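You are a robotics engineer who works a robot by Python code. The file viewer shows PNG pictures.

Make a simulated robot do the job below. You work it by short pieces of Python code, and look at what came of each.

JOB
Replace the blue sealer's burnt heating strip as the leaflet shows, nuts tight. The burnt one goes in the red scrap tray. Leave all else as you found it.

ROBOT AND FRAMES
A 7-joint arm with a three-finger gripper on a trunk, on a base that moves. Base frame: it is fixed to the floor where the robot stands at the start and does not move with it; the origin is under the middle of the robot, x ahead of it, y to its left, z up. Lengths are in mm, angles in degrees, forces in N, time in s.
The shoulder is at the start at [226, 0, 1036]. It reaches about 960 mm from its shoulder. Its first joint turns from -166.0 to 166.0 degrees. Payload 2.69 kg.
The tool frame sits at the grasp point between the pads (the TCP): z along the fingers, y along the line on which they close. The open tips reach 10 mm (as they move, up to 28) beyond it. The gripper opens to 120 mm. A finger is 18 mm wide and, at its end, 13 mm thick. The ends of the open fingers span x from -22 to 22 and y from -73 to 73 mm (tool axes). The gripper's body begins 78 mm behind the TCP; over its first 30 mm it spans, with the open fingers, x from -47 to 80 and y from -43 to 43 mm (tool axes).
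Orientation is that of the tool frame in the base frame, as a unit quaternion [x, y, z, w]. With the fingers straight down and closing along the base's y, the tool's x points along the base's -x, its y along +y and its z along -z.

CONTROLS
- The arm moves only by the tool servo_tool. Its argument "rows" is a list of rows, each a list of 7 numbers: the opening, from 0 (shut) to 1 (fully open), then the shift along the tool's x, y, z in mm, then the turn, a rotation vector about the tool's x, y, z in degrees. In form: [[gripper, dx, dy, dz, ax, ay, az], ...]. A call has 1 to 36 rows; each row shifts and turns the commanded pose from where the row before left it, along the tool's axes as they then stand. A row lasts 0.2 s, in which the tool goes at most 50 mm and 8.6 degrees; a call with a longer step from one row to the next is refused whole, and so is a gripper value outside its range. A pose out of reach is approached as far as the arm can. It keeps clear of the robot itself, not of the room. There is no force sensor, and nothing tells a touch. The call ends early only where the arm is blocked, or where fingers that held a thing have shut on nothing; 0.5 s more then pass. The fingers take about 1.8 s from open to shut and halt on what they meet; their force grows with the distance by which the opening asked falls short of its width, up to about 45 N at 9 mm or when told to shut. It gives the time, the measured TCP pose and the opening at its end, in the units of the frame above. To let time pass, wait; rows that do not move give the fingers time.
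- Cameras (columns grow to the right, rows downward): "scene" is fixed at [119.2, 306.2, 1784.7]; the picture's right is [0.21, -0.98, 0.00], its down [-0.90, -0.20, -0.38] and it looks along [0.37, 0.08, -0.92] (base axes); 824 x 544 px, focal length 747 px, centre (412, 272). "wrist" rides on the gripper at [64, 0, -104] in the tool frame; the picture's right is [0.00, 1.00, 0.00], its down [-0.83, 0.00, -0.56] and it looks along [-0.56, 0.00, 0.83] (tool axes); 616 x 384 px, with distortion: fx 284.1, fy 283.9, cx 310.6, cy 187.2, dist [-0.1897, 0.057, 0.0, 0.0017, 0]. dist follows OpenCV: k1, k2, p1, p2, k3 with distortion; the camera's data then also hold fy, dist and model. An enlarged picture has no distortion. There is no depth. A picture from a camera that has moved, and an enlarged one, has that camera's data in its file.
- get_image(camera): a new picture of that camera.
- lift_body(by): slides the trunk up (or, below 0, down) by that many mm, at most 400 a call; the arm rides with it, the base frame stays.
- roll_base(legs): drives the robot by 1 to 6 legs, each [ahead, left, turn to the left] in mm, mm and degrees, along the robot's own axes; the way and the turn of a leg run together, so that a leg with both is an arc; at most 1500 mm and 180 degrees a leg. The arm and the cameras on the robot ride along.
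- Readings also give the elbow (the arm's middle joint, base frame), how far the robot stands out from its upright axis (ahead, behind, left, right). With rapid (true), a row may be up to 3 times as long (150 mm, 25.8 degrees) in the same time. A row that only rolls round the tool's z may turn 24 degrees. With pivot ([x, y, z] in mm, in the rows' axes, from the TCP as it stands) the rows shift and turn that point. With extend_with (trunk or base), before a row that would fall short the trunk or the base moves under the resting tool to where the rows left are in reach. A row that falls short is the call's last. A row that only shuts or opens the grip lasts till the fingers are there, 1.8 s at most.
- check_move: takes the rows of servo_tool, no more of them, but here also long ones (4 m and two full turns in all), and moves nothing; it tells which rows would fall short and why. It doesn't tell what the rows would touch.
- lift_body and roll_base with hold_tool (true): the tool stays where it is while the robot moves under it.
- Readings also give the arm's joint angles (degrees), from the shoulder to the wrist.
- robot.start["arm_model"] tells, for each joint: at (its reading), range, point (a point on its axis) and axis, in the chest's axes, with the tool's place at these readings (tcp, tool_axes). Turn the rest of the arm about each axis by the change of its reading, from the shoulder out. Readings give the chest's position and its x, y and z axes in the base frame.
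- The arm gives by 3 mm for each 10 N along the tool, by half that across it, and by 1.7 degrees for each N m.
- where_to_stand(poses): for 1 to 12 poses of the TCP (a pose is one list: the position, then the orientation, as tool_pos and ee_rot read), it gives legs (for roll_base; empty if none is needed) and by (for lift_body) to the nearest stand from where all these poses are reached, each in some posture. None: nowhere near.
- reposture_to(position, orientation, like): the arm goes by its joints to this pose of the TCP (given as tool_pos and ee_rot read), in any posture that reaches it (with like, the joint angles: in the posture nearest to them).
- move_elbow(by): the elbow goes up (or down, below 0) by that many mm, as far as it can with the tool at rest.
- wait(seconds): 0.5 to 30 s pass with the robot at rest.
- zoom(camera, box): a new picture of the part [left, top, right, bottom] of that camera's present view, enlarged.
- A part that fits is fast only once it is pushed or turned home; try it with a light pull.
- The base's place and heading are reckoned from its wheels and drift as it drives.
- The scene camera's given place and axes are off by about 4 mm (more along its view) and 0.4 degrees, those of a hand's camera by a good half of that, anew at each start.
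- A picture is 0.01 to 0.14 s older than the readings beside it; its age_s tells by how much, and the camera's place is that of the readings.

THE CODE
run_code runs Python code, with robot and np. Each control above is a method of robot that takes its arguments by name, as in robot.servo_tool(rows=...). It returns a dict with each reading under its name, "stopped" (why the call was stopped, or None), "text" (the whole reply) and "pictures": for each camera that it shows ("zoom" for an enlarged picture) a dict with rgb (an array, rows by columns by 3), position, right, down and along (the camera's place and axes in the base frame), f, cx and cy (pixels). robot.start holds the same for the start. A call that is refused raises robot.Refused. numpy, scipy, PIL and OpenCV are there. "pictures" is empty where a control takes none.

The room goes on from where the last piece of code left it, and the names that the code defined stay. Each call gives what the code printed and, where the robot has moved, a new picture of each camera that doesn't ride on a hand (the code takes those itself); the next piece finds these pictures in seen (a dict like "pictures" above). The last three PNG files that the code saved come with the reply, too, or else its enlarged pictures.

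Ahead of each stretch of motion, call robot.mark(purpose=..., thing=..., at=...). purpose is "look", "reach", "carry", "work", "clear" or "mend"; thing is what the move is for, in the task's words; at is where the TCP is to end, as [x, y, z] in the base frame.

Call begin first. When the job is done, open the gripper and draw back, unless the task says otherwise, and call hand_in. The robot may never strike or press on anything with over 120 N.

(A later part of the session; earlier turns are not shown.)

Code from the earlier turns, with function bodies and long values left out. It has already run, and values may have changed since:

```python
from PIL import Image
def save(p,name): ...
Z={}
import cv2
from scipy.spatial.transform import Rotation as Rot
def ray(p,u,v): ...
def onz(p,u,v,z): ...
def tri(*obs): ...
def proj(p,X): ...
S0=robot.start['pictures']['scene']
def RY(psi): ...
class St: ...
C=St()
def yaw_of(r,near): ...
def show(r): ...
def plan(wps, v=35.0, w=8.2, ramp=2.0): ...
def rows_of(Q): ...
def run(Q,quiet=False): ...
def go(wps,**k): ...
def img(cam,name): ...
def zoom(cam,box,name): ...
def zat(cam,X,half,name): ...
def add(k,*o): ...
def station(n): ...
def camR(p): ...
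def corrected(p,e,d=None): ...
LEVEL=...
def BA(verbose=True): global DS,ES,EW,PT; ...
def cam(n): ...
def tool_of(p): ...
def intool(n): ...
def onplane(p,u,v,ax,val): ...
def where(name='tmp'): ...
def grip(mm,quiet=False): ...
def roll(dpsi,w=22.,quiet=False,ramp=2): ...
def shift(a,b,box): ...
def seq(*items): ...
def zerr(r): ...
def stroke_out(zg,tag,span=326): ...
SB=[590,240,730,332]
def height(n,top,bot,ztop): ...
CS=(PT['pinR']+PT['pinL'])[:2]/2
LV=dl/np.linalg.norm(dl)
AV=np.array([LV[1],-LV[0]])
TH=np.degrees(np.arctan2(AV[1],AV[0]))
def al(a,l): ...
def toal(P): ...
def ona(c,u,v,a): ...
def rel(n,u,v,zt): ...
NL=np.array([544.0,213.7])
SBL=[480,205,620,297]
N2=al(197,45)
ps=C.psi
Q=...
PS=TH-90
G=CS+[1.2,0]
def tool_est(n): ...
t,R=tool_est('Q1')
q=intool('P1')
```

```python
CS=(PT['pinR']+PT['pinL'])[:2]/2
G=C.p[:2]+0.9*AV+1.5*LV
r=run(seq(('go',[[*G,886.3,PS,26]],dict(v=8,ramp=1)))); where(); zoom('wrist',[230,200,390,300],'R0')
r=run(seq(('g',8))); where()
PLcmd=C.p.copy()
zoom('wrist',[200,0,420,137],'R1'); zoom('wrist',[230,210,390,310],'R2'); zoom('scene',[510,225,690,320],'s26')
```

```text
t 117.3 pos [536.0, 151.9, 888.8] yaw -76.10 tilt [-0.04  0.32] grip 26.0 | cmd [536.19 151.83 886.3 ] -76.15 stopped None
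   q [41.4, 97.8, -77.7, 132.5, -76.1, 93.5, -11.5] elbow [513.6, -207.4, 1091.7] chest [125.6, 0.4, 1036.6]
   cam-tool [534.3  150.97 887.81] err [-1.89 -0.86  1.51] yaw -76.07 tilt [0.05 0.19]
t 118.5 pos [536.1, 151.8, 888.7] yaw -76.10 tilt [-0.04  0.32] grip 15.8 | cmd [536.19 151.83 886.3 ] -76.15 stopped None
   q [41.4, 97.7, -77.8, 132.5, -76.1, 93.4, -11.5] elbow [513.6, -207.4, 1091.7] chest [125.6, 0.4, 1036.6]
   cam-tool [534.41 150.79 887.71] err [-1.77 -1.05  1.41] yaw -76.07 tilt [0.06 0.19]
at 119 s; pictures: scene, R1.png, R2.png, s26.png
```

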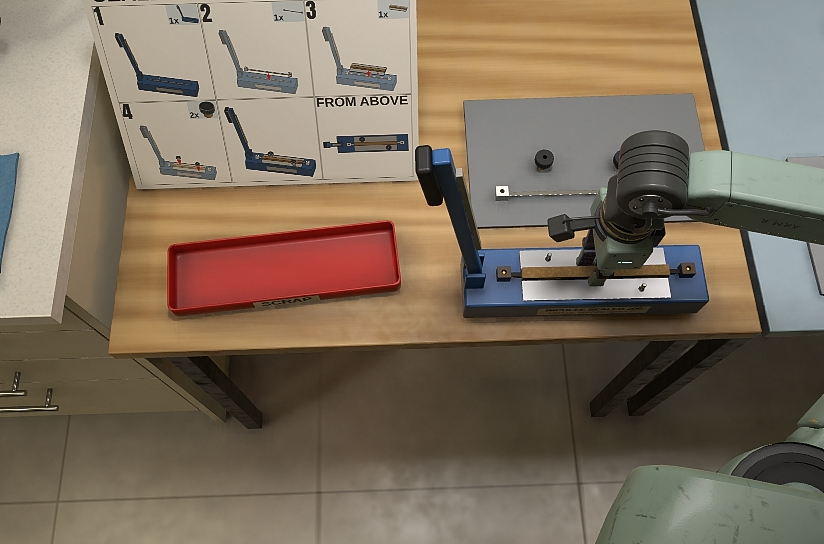

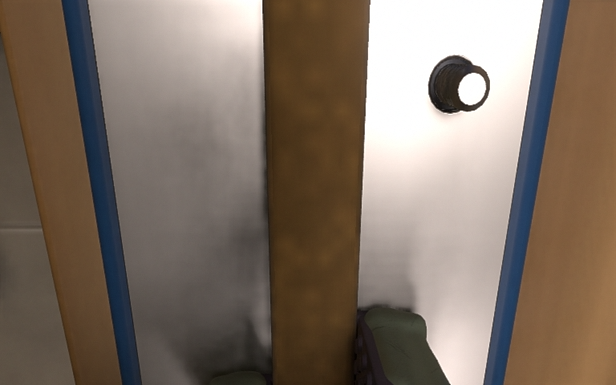

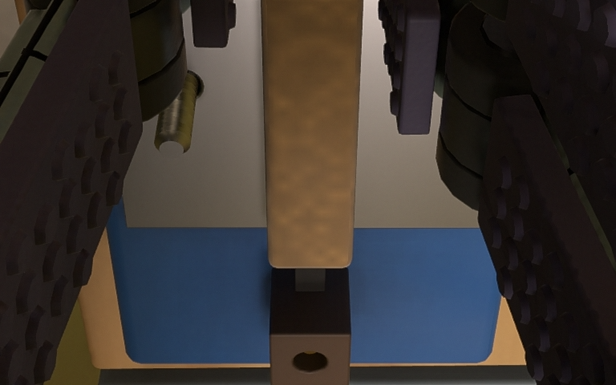

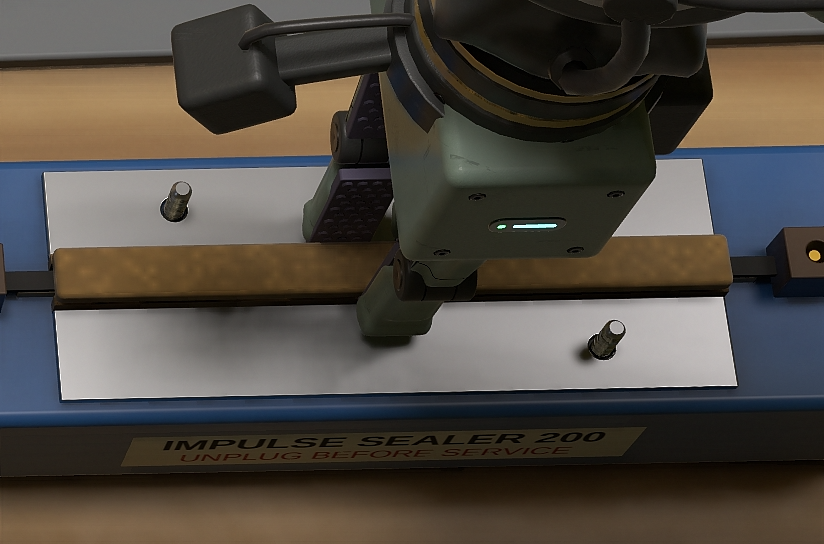

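```python
PM=al(268,-15)
robot.mark(purpose='carry',thing='cover plate',at=[*PM,838])
r=go([[*G,908.3,PS,8]],v=6,ramp=1); where()
zoom('wrist',[200,0,420,137],'R3'); zoom('wrist',[230,210,390,310],'R4'); zoom('scene',[510,225,690,320],'s27')
```

```text
t 119.8 pos [535.0, 151.5, 910.2] yaw -76.10 tilt [-0.04  0.32] grip 15.8 | cmd [536.19 151.83 908.3 ] -76.15 stopped None
   q [41.2, 99.3, -74.7, 131.2, -73.0, 94.9, -11.8] elbow [514.2, -209.2, 1103.7] chest [125.6, 0.4, 1036.6]
   cam-tool [534.47 150.59 910.59] err [-1.71 -1.24  2.29] yaw -76.18 tilt [0.1  0.22]
at 120 s; pictures: scene, R3.png, R4.png, s27.png
```

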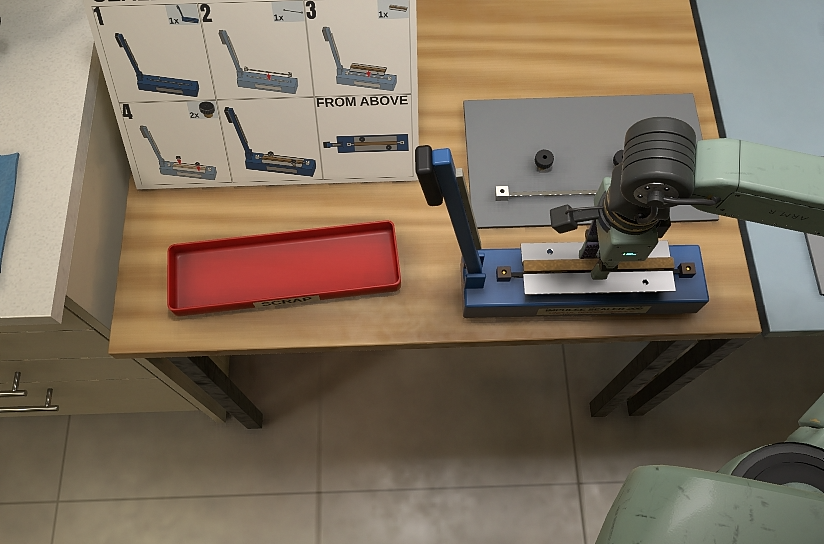

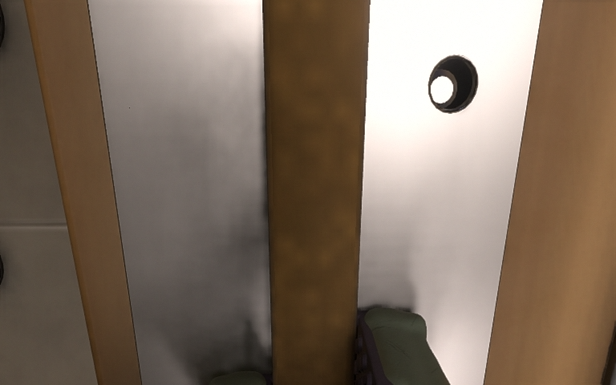

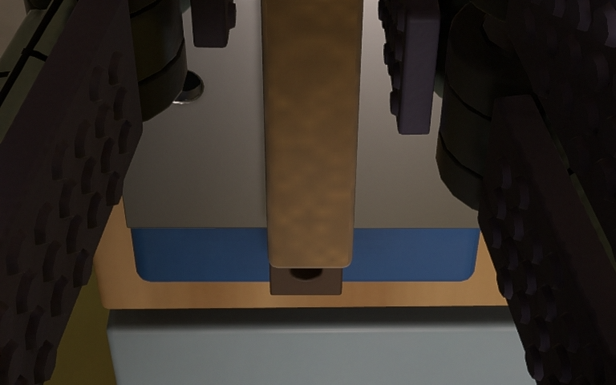

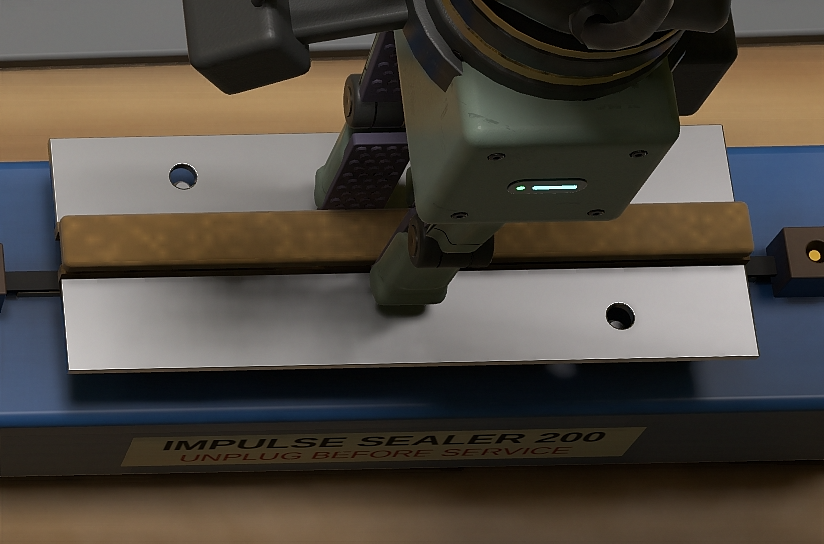

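```python
a1=al(25,-1);a2=al(190,-11);a3=al(263,-15)
Q=seq(('go',[[*a1,920,PS,8],[*a2,910,PS,8],[*a3,880,PS,8],[*PM,846,PS,8]],dict(v=30)),('go',[[*PM,837.2,PS,8]],dict(v=6,ramp=1)))
r=run(Q); where()
zoom('wrist',[200,0,420,137],'S1'); zoom('wrist',[230,210,390,310],'S2'); print(shift('R3','S1',[420,45,490,125]),shift('R4','S2',[280,200,345,270]))
zoom('scene',[480,225,620,317],'s28');zoom('scene',[590,225,730,317],'s29'); img('wrist','S')
```

```text
t 123.3 pos [799.1, 199.2, 840.8] yaw -76.10 tilt [0.12 0.34] grip 15.8 | cmd [798.24 199.86 837.2 ] -76.15 stopped None
   q [19.5, 93.9, -88.9, 77.1, -86.4, 91.7, -46.2] elbow [575.1, -87.2, 1060.6] chest [125.3, 0.3, 1036.8]
   cam-tool [797.82 198.52 840.39] err [-0.42 -1.33  3.19] yaw -76.17 tilt [0.13 0.23]
[-0.61 -0.28  0.77] [-115.68  -41.08    0.5 ]
at 123 s; pictures: scene, s28.png, s29.png, S.png
```

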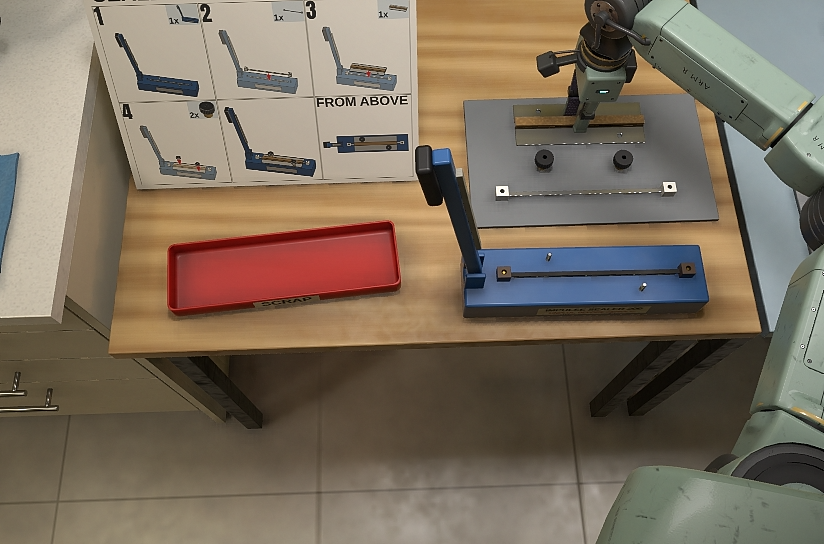

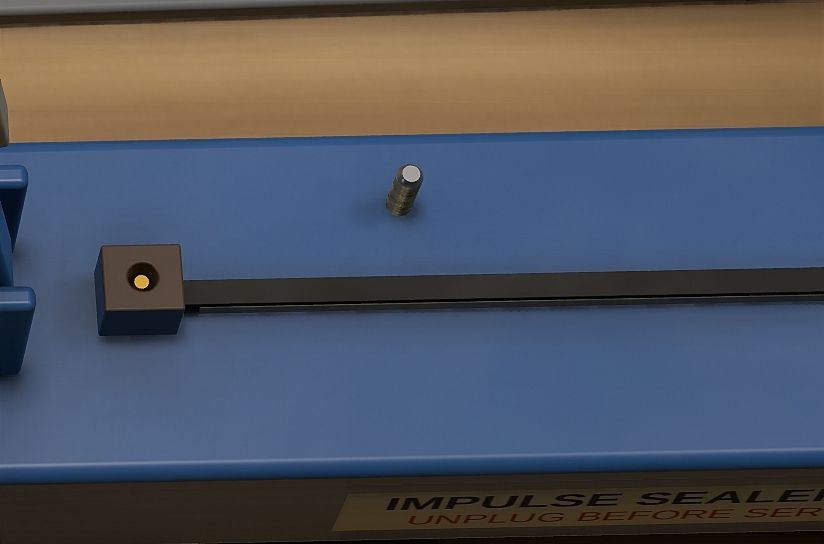

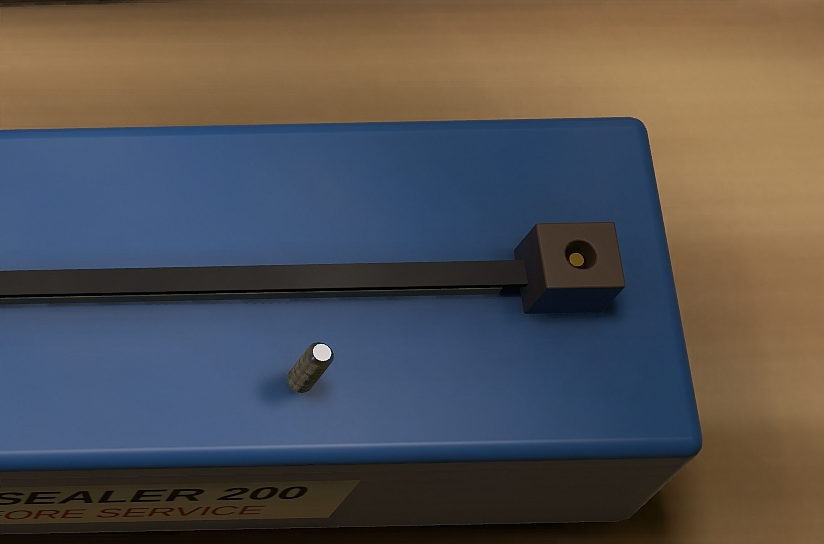

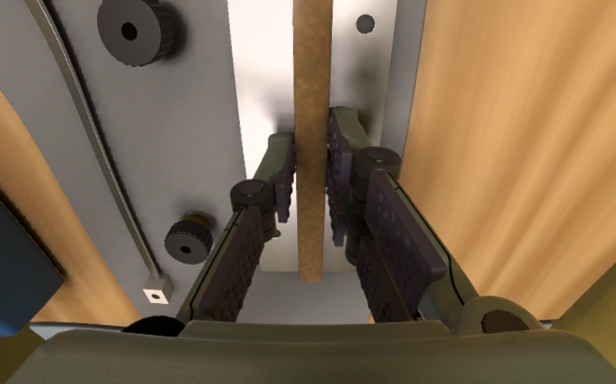

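```python
def crop(n,box,k,name,gamma=0.55):
    im=Z[n]['rgb'][box[1]:box[3],box[0]:box[2]]; im=(255*(im/255.)**gamma).astype(np.uint8)
    Image.fromarray(cv2.resize(im,None,fx=k,fy=k,interpolation=cv2.INTER_CUBIC)).save(name+'.png')
crop('L3',[100,120,280,250],5,'c1'); crop('s29',[460,235,570,325],8,'c2'); crop('F2',[210,150,370,290],5,'c3')
```

```text
at 123 s; pictures: c1.png, c2.png, c3.png
```

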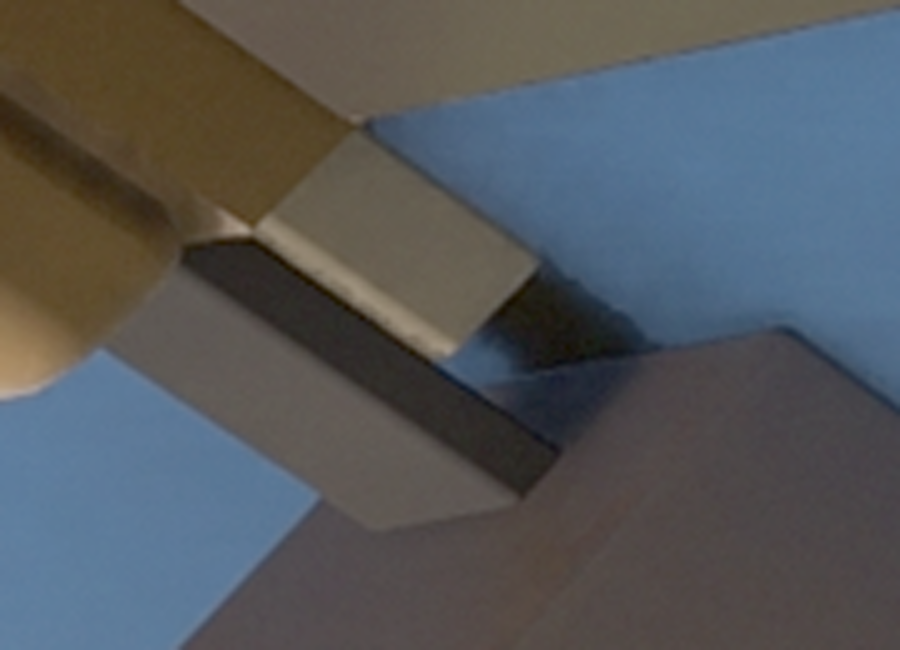

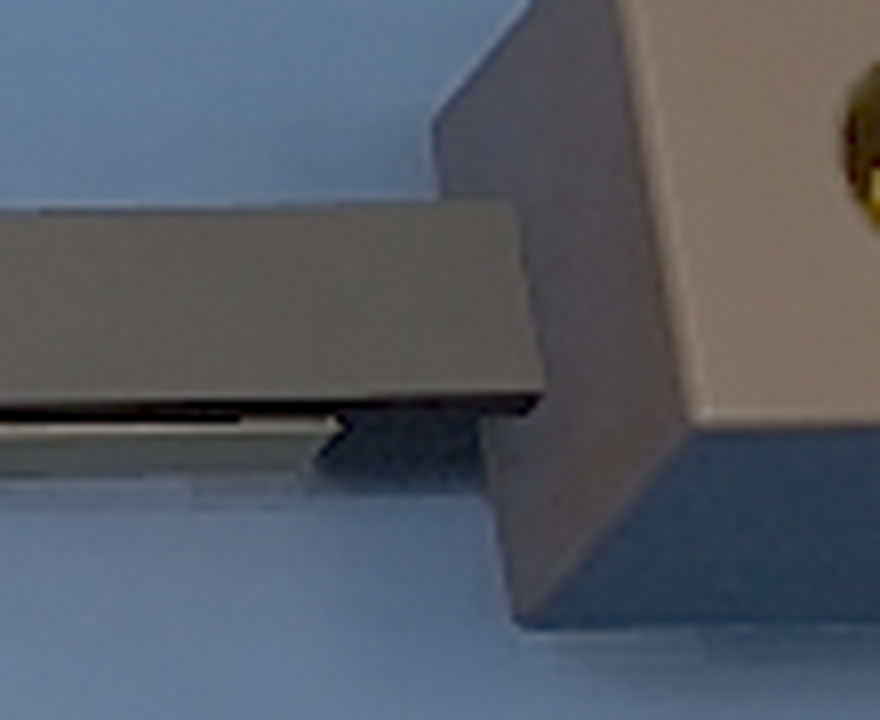

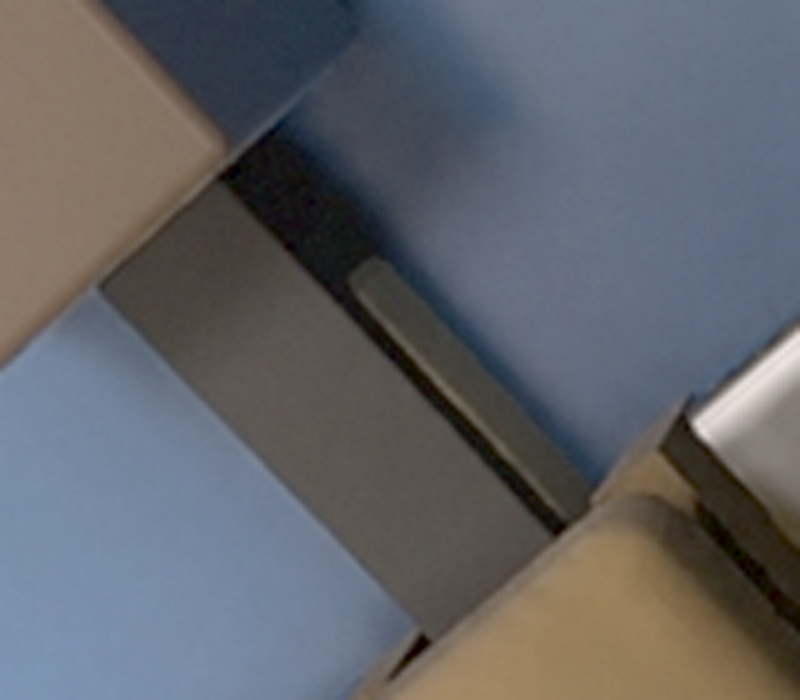

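```python
zoom('scene',[150,180,420,340],'s30')
for nm,a,b in [('far',('s3',334,277),('w3',358,248)),('near',('s3',357,487),('w3',335,111)),('leaf',('s3',425,137),('w3',291,331))]:
    X,e=tri((cam(a[0]),*a[1:]),(cam(b[0]),*b[1:])); print(nm,X,toal(X),e)
Z['s0']=S0
c=cam('s0')
for u,v in [(168,245),(394,221),(401,284),(168,312)]: X=onz(c,u,v,826);print(X,toal(X))
for u,v in [(109,353),(730,333)]: X=onz(c,u,v,803);print('table',X,toal(X))
c3=cam('s3');print('handle low',ona(c3,465,222,-16),ona(c3,512,218,-16))
print(robot.where_to_stand(poses=[[500,460,835,*Rot.from_matrix(RY(PS)).as_quat()]]))
print(C.last['text'])
zoom('scene',[520,0,824,200],'s31')
```

```text
far [565.97 437.05 825.11] [ 99.25 270.89] [0.46, 0.46]
near [474.98 405.48 829.21] [  3.35 262.02] [0.16, 0.16]
leaf [651.85 416.46 802.99] [177.7  230.35] [0.01, 0.01]
[461.27 736.52 826.  ] [ 69.26 586.72]
[567.28 434.13 826.  ] [ 99.82 267.74]
[475.58 402.7  826.  ] [  3.26 259.17]
[366.64 702.69 826.  ] [-30.71 576.51]
table [299.03 770.79 803.  ] [-80.06 658.82]
table [512.53 -52.07 803.  ] [ -69.7  -191.22]
handle low [ -16.    224.32 1099.12] [ -16.    210.14 1101.15]
{'stopped': None, 'text': 'legs: []\nby: 0.0', 'legs': [], 'by': 0.0, 'pictures': {}}
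t: 123.3
tool_pos: [799.1, 199.2, 840.8]
ee_rot: [0.616, 0.787, 0.003, -0.001]
grip_width: 15.8
joint angles: [19.5, 93.9, -88.9, 77.1, -86.4, 91.7, -46.2]
elbow: [575.1, -87.2, 1060.6]
joints allow a turn about the tool's z of: [220.0, -120.0]
trunk travel left (down, up): [-613.0, 0.0]
robot x, y, heading: [0.3, 1.2, -0.1]
stands out: [848.0, 306.0, 306.0, 306.0]
chest position: [125.3, 0.3, 1036.8]
chest axes: [[1.0, 0.0, 0.0004], [0.0, 1.0, 0.0001], [-0.0004, -0.0001, 1.0]]
at 123 s; pictures: scene, s30.png, s31.png
```

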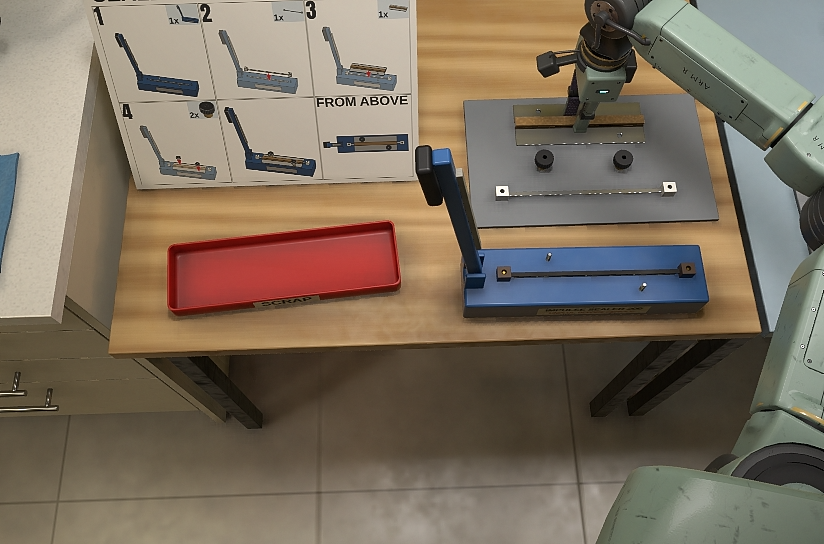

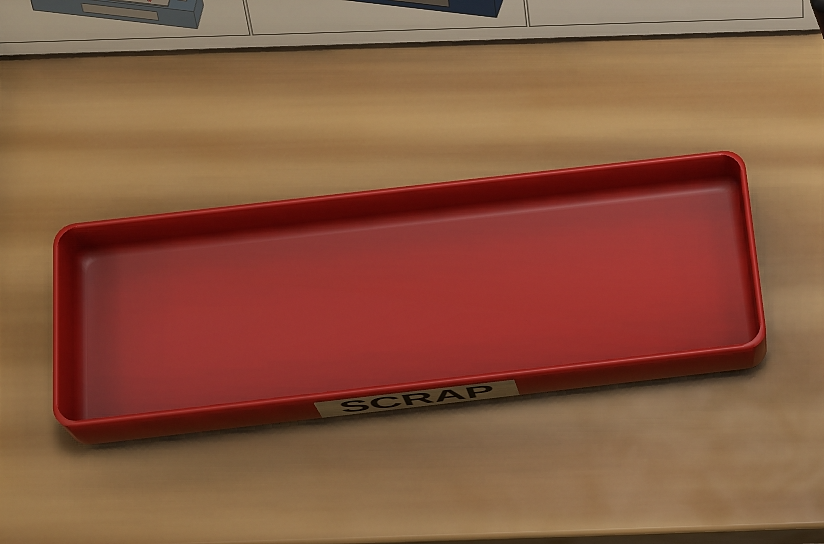

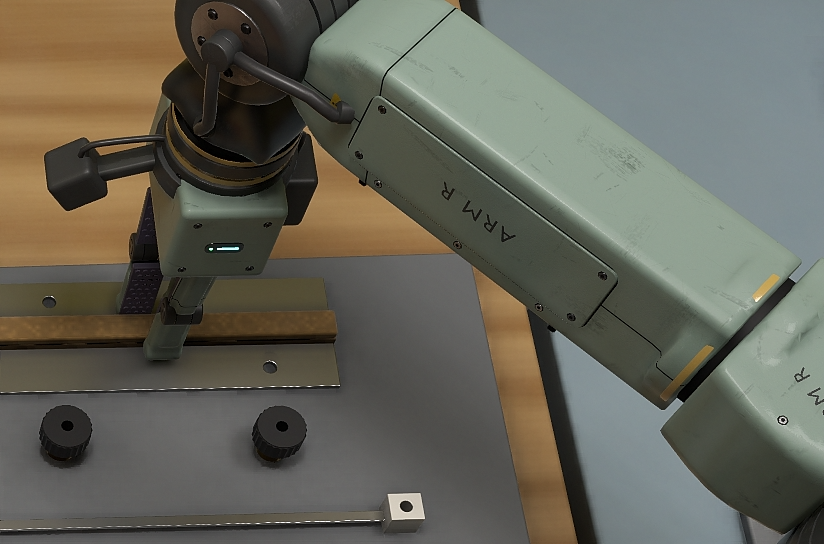

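```python
robot.mark(purpose='clear',thing='cover plate',at=[*PM,870])
run(seq(('g',28)),True); PMcmd=C.p.copy()
zoom('wrist',[200,0,420,137],'S3'); zoom('wrist',[230,210,390,310],'S4'); print(shift('S1','S3',[420,45,490,125]))
BR=PT['bR'][:2]+[1.2,1.0]
robot.mark(purpose='reach',thing='burnt heating strip',at=[*BR,885])
r=go([[*PM,868,PS,28],[*al(215,-36),915,PS,30],[*al(25,-112),925,PS,30],[*BR,906,PS,30]],v=35); where()
img('wrist','T'); zoom('wrist',[200,0,420,137],'T1'); zoom('wrist',[220,90,400,202],'T2')
```

```text
[-0.91  0.89  0.99]
t 127.0 pos [565.0, 34.3, 908.2] yaw -76.10 tilt [0.12 0.34] grip 28.3 | cmd [564.92  32.81 906.  ] -76.15 stopped None
   q [62.2, 98.9, -74.7, 132.3, -73.2, 94.8, -31.9] elbow [420.4, -301.1, 1101.1] chest [125.6, 0.4, 1036.5]
   cam-tool [564.26  33.16 908.18] err [-0.66  0.36  2.18] yaw -76.11 tilt [0.17 0.24]
at 127 s; pictures: scene, T.png, T1.png, T2.png
```

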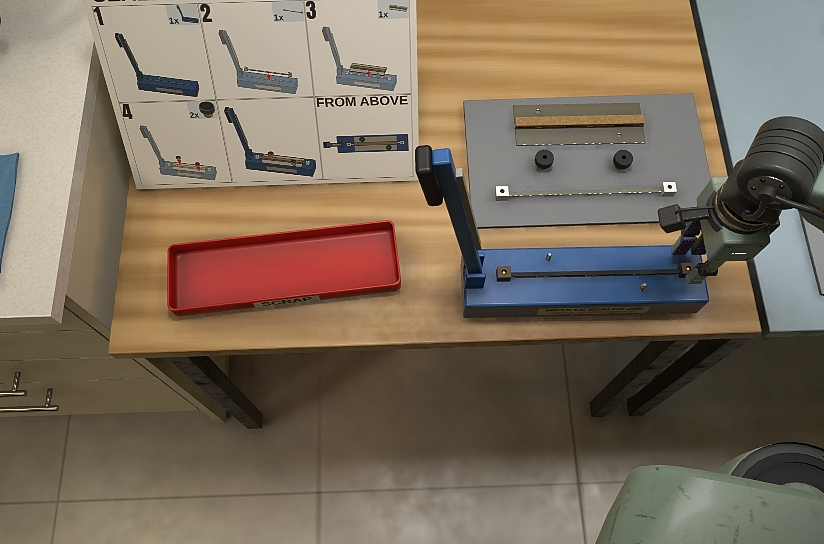

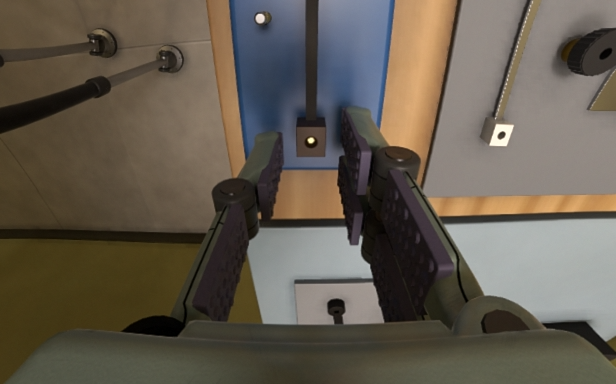

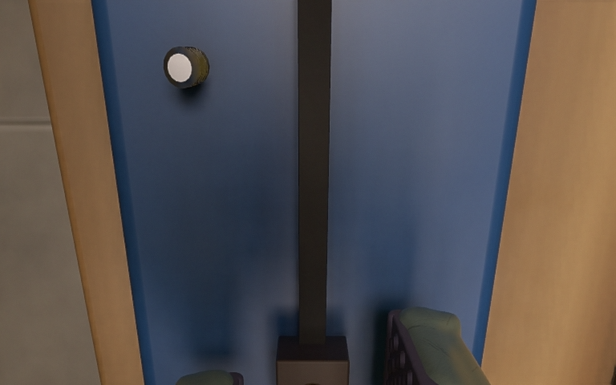

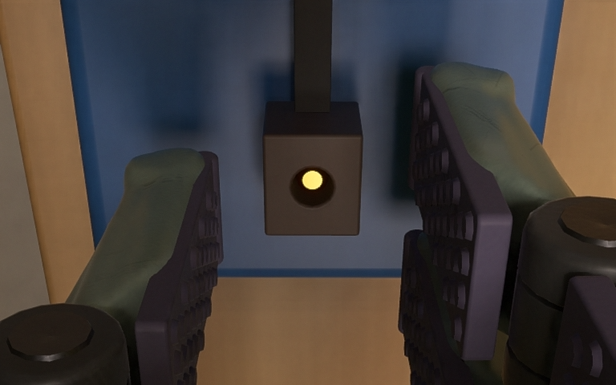

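```python
zoom('wrist',[440,90,560,165],'T3')
add('studR',('T1',179.5,67.5)); add('bR',('T2',312,186.5)); add('pinR',('T2',312.5,180))
BA(False); t,R=tool_est('T1'); print('tool',t,toal(t),np.degrees(np.arctan2(-R[0,1],R[1,1])))
for k in ('studR','bR','pinR','bL'): print(k,PT[k],R.T@(PT[k]-t))
print(rel('T1',314.5,2,46),rel('T2',312.5,110,46))
# floor check for the base's way
for n in ('A','B','C','T'):
    im=Z[n]['rgb'].copy()
    for cx,cy in [(-370,520),(-250,100)]:
        for a in np.arange(0,360,5):
            X=np.array([cx+320*np.cos(np.radians(a)),cy+320*np.sin(np.radians(a)),0]); d=X-Z[n]['position']
            if d@Z[n]['along']>0.5*np.linalg.norm(d): cv2.circle(im,tuple(int(x) for x in proj(Z[n],X)),2,(0,255,0),-1)
    Z['o'+n]=im
Image.fromarray(np.vstack([np.hstack([Z['oA'],Z['oB']]),np.hstack([Z['oC'],Z['oT']])])).save('floor.png')
```

```text
tool [563.91  32.86 907.97] [   0.52 -121.06] -76.12580768751177
studR [526.58  86.73 874.09] [ 61.14 -23.43  34.01]
bR [563.83  31.92 871.72] [-1.01 -0.41 36.24]
pinR [563.84  31.95 869.02] [-1.   -0.41 38.94]
bL [505.31 268.6  871.71] [242.79  -0.47  37.05]
[70.84 -0.45 46.  ] [ 8.41 -0.38 46.  ]
at 127 s; pictures: T3.png, floor.png
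```

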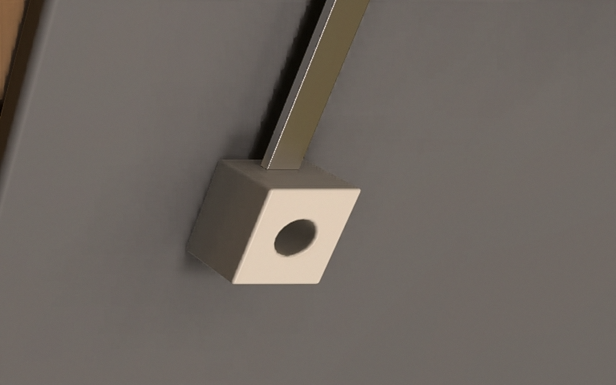

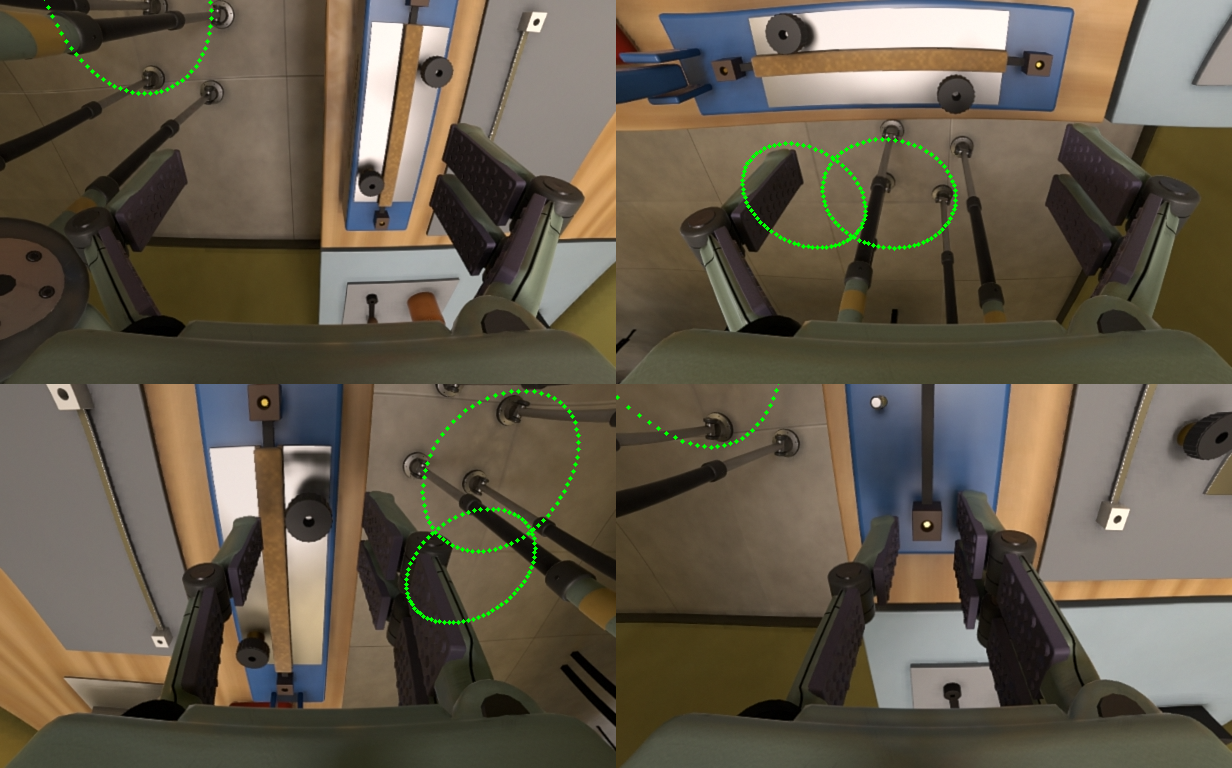

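```python
add('nR',('T3',295,238))
G=C.p[:2]-0.4*AV-0.7*LV
r=run(seq(('go',[[*G,883.7,PS,28]],dict(v=10,ramp=1)),('g',0))); where(); BRcmd=C.p.copy()
zoom('wrist',[200,0,420,137],'U1'); zoom('wrist',[220,100,400,212],'U2'); SL=[480,225,620,317]; SR=[590,225,730,317]; zoom('scene',SL,'s32'); zoom('scene',SR,'s33')
print('left block',shift('s28','s32',[98,240,186,315]))
TRAY=al(46.5,313)
robot.mark(purpose='carry',thing='burnt heating strip',at=[*TRAY,837])
r=go([[*G,891.7,PS,0]],v=4,ramp=1); where()
zoom('wrist',[220,100,400,212],'U3'); zoom('scene',SL,'s34'); zoom('scene',SR,'s35')
print('left block',shift('s32','s34',[98,240,186,315]),'in hand',shift('U2','U3',[260,150,370,280]))
c=cam('s34');print(proj(c,PT['bL']+[0,0,8])-proj(c,PT['bL']))
```

```text
t 128.9 pos [565.0, 33.2, 885.1] yaw -76.10 tilt [-0.04  0.32] grip 16.0 | cmd [564.7   32.03 883.7 ] -76.15 stopped None
   q [62.5, 97.4, -77.9, 133.2, -76.3, 93.4, -31.9] elbow [418.6, -300.7, 1086.5] chest [125.6, 0.4, 1036.5]
   cam-tool [563.34  30.95 884.64] err [-1.35 -1.08  0.94] yaw -76.10 tilt [-0.01  0.24]
left block [ 0.07 -0.03  0.99]
t 130.0 pos [565.8, 32.5, 892.4] yaw -76.10 tilt [-0.04  0.32] grip 16.0 | cmd [564.7   32.03 891.7 ] -76.15 stopped None
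   q [62.5, 98.0, -76.8, 132.9, -75.2, 93.9, -31.9] elbow [419.3, -299.0, 1094.2] chest [125.6, 0.4, 1036.5]
   cam-tool [563.2   30.33 893.48] err [-1.5  -1.7   1.78] yaw -76.13 tilt [0.03 0.12]
left block [  3.92 -10.56   0.51] in hand [   8.61 -109.48    0.4 ]
[  4.01 -13.48]
at 130 s; pictures: scene, U3.png, s34.png, s35.png
```

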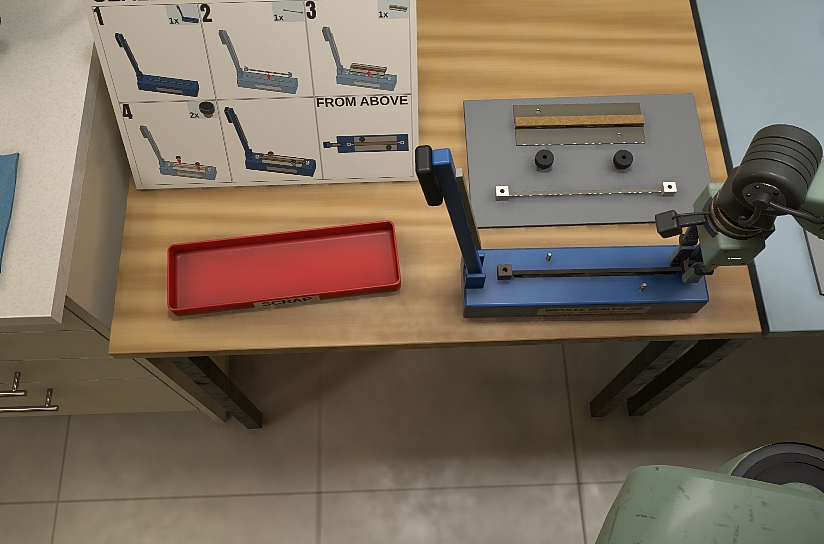

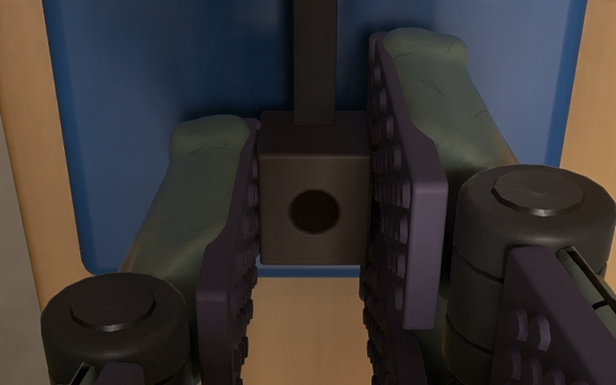

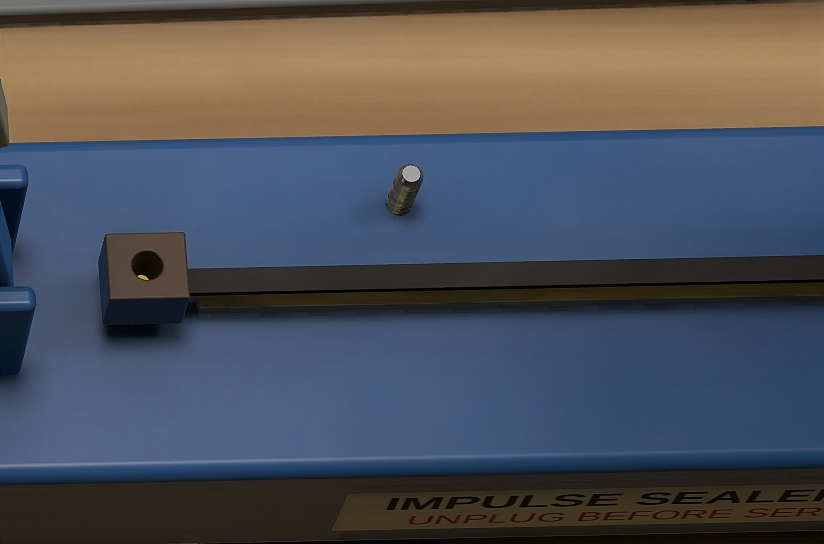

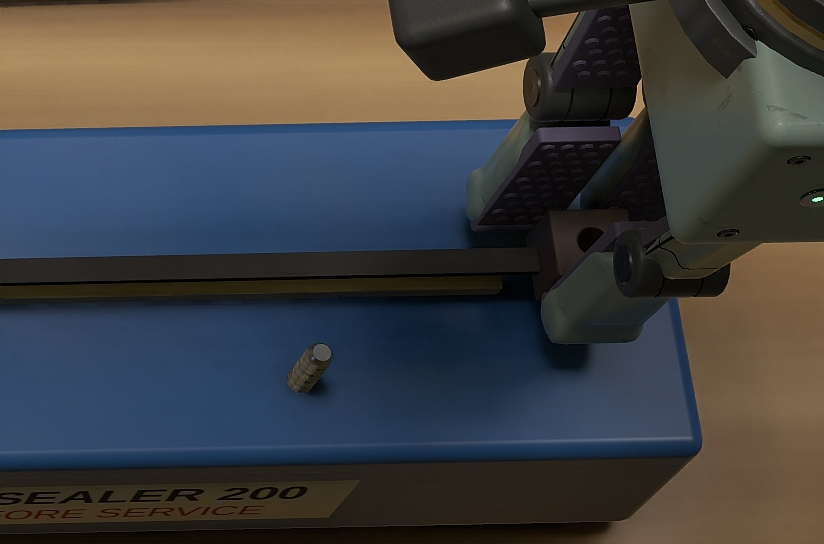

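```python
r=go([[*G,901.7,PS,0]],v=6,ramp=1); where()
zoom('wrist',[200,0,420,137],'U4');zoom('wrist',[220,100,400,212],'U5'); zoom('scene',SL,'s36'); zoom('scene',SR,'s37')
r=go([[*(G-4*AV),918,PS,0],[*(G-55*AV),925,PS+5.8,0]],v=20); where()
zoom('scene',[440,220,740,380],'s38')
```

```text
t 130.9 pos [563.9, 31.7, 904.2] yaw -76.10 tilt [0.14 0.18] grip 16.0 | cmd [564.7   32.03 901.7 ] -76.15 stopped None
   q [62.4, 98.6, -75.3, 132.4, -73.8, 94.6, -32.1] elbow [419.4, -298.1, 1097.3] chest [125.6, 0.4, 1036.5]
   cam-tool [563.98  31.06 903.42] err [-0.72 -0.97  1.72] yaw -76.18 tilt [0.11 0.2 ]
t 132.4 pos [511.8, 17.7, 927.0] yaw -70.37 tilt [-0.16 -0.03] grip 16.0 | cmd [511.3   18.87 925.  ] -70.35 stopped None
   q [68.2, 98.7, -67.7, 139.9, -67.2, 97.3, -34.6] elbow [389.8, -316.3, 1104.7] chest [125.6, 0.4, 1036.5]
   cam-tool [510.63  17.85 927.28] err [-0.66 -1.02  2.28] yaw -70.51 tilt [-0.06 -0.1 ]
at 132 s; pictures: scene, s36.png, s37.png, s38.png
```

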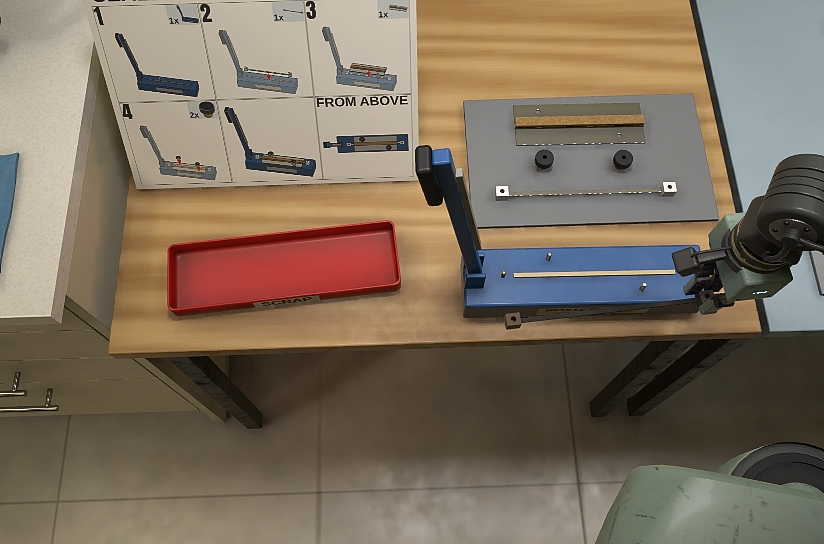

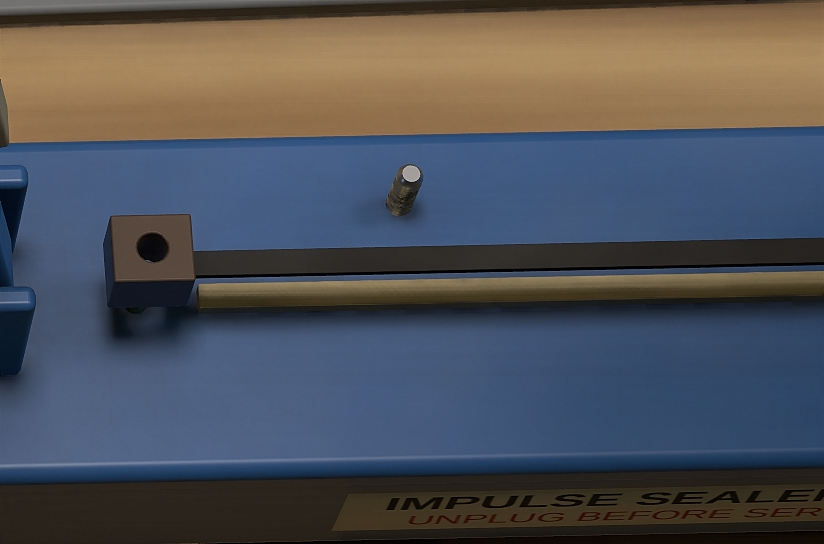

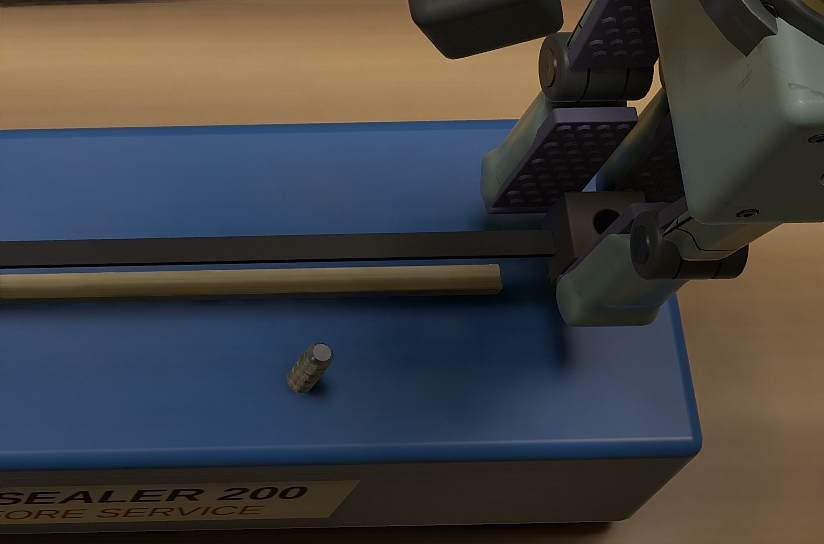

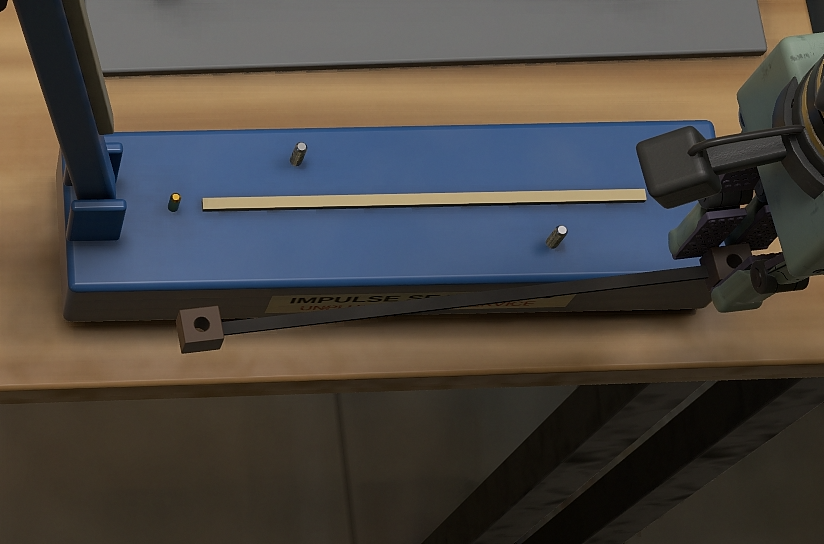

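```python
c=cam('s0')
for z in (850,900,950): print('counter corner',z,toal(onz(c,55,318,z)),toal(onz(c,88,0,z)))
zoom('scene',SL,'s39')
r=robot.roll_base(legs=[[-370,520,0]]); print(r['text']); C.last=r
p=img('wrist','V'); print(tool_of(p))
```

```text
counter corner 850 [-44.51 716.54] [487.85 748.83]
counter corner 900 [-61.77 691.55] [442.18 722.12]
counter corner 950 [-79.02 666.56] [396.51 695.41]
t: 137.0
tool_pos: [127.7, 550.5, 926.6]
ee_rot: [0.575, 0.818, -0.001, -0.001]
grip_width: 16.0
joint angles: [68.1, 98.7, -67.7, 139.8, -67.1, 97.3, -34.6]
elbow: [7.8, 216.0, 1103.1]
trunk travel left (down, up): [-613.0, 0.0]
robot x, y, heading: [-384.7, 527.1, 0.4]
stands out: [560.0, 306.0, 306.0, 377.0]
chest position: [-258.0, 529.9, 1036.3]
chest axes: [[1.0, 0.0075, -0.0003], [-0.0075, 1.0, 0.0003], [0.0003, -0.0003, 1.0]]
(array([127.13, 549.86, 925.95]), array([[-0.34,  0.94, -0.  ],
       [ 0.94,  0.34,  0.  ],
       [ 0.  , -0.  , -1.  ]]))
at 137 s; pictures: scene, s39.png, V.png
```

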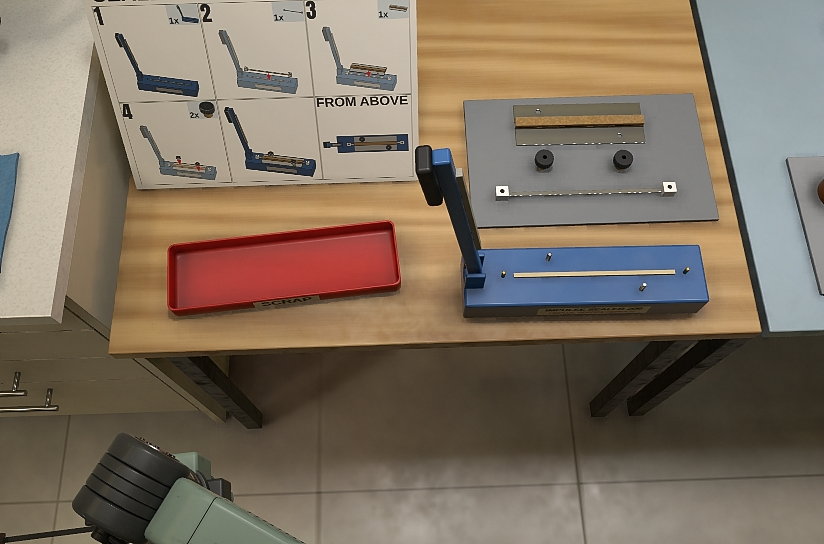

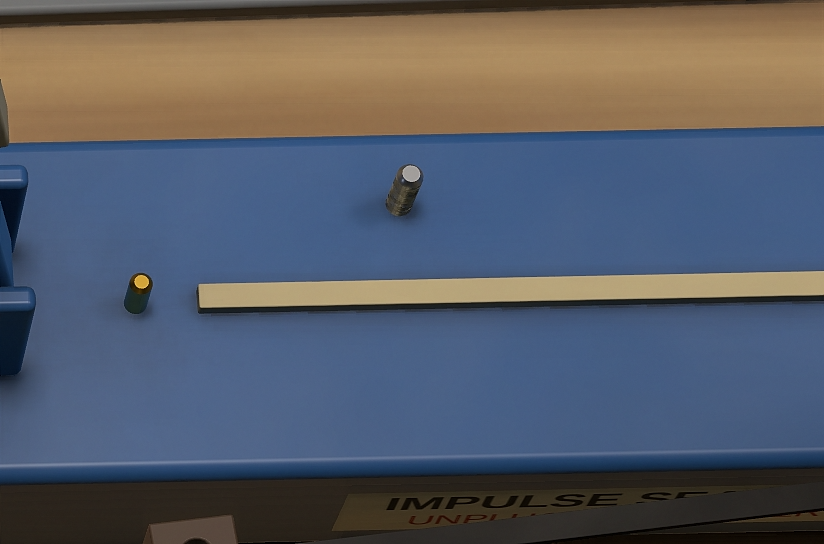

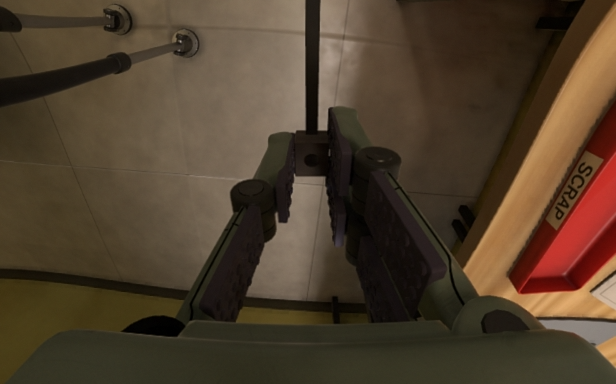

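```python
def rebase(b0,b1):
    dh=b1[2]-b0[2]; M=Rot.from_euler('z',dh,degrees=True).as_matrix()[:2,:2]
    C.p[:2]=np.array(b1[:2])+M@(C.p[:2]-b0[:2]); C.psi+=dh; C.R=RY(C.psi)
B0=[0.3,1.2,-0.05]; B1=[-384.7,527.1,0.43]; rebase(B0,B1); print(C.p,C.psi,toal(C.p))
print(proj(cam('V'),[475,405.5,827]))
PT_=PS+5.8
print(robot.check_move(rows=rows_of(plan([[*al(-110,345),890,PT_,0],[*TRAY,870,PT_,0],[*TRAY,835,PT_,0]])))['text'])
r=go([[*al(-100,342),885,PT_,0]],v=40); where(); img('wrist','W'); print(toal(r['elbow']))
```

```text
[126.13 549.05 925.  ] -69.8730325297646 [-301.   484.9]
[511.2  297.81]
every row is in reach
t 139.2 pos [356.6, 458.4, 885.0] yaw -70.62 tilt [-0.32 -0.05] grip 16.0 | cmd [355.49 458.41 885.  ] -70.35 stopped None
   q [57.3, 95.1, -82.0, 97.8, -83.8, 97.5, -67.8] elbow [69.0, 250.3, 1074.2] chest [-258.2, 530.4, 1036.3]
   cam-tool [354.9  460.   886.46] err [-0.59  1.59  1.46] yaw -70.56 tilt [-0.21 -0.23]
[-427.97  208.51]
at 139 s; pictures: scene, W.png
```

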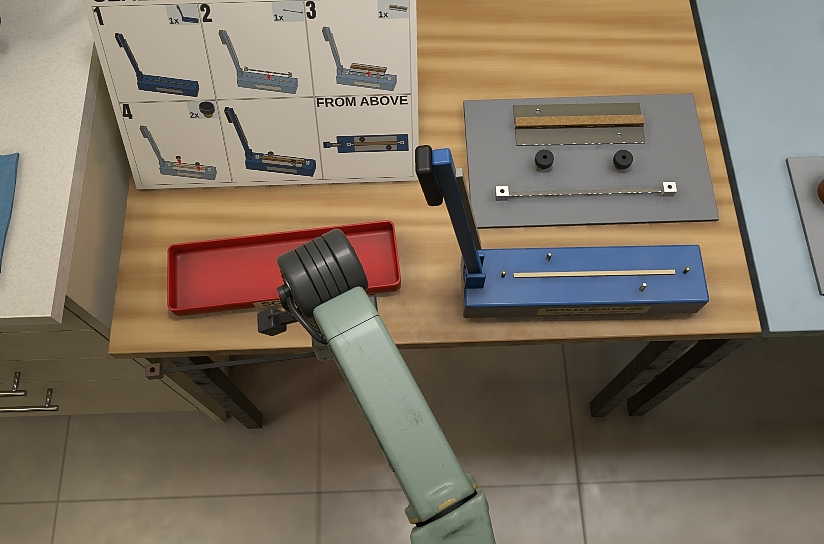

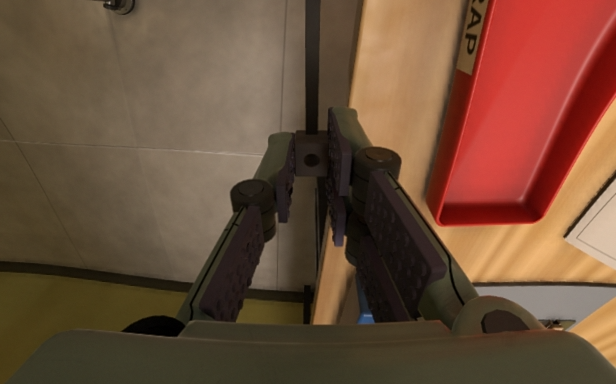

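```python
zoom('wrist',[400,160,616,295],'W1'); zoom('scene',[120,210,420,400],'s40')
c=cam('s0'); t,R=tool_of(Z['W']); F=t+R@[243.5,0,14.5]; print('odom far',toal(F),F[2],'seen',toal(onz(c,153,370.5,F[2])))
c=cam('W'); print(toal(onz(c,438,223,827)),toal(onz(c,540,220,827)),toal(onz(c,566,238,803)))
```

```text
odom far [-123.98  585.98] 871.3477156953641 seen [-124.09  571.58]
[  7.5  274.38] [103.05 284.6 ] [183.28 245.07]
at 139 s; pictures: W1.png, s40.png
```

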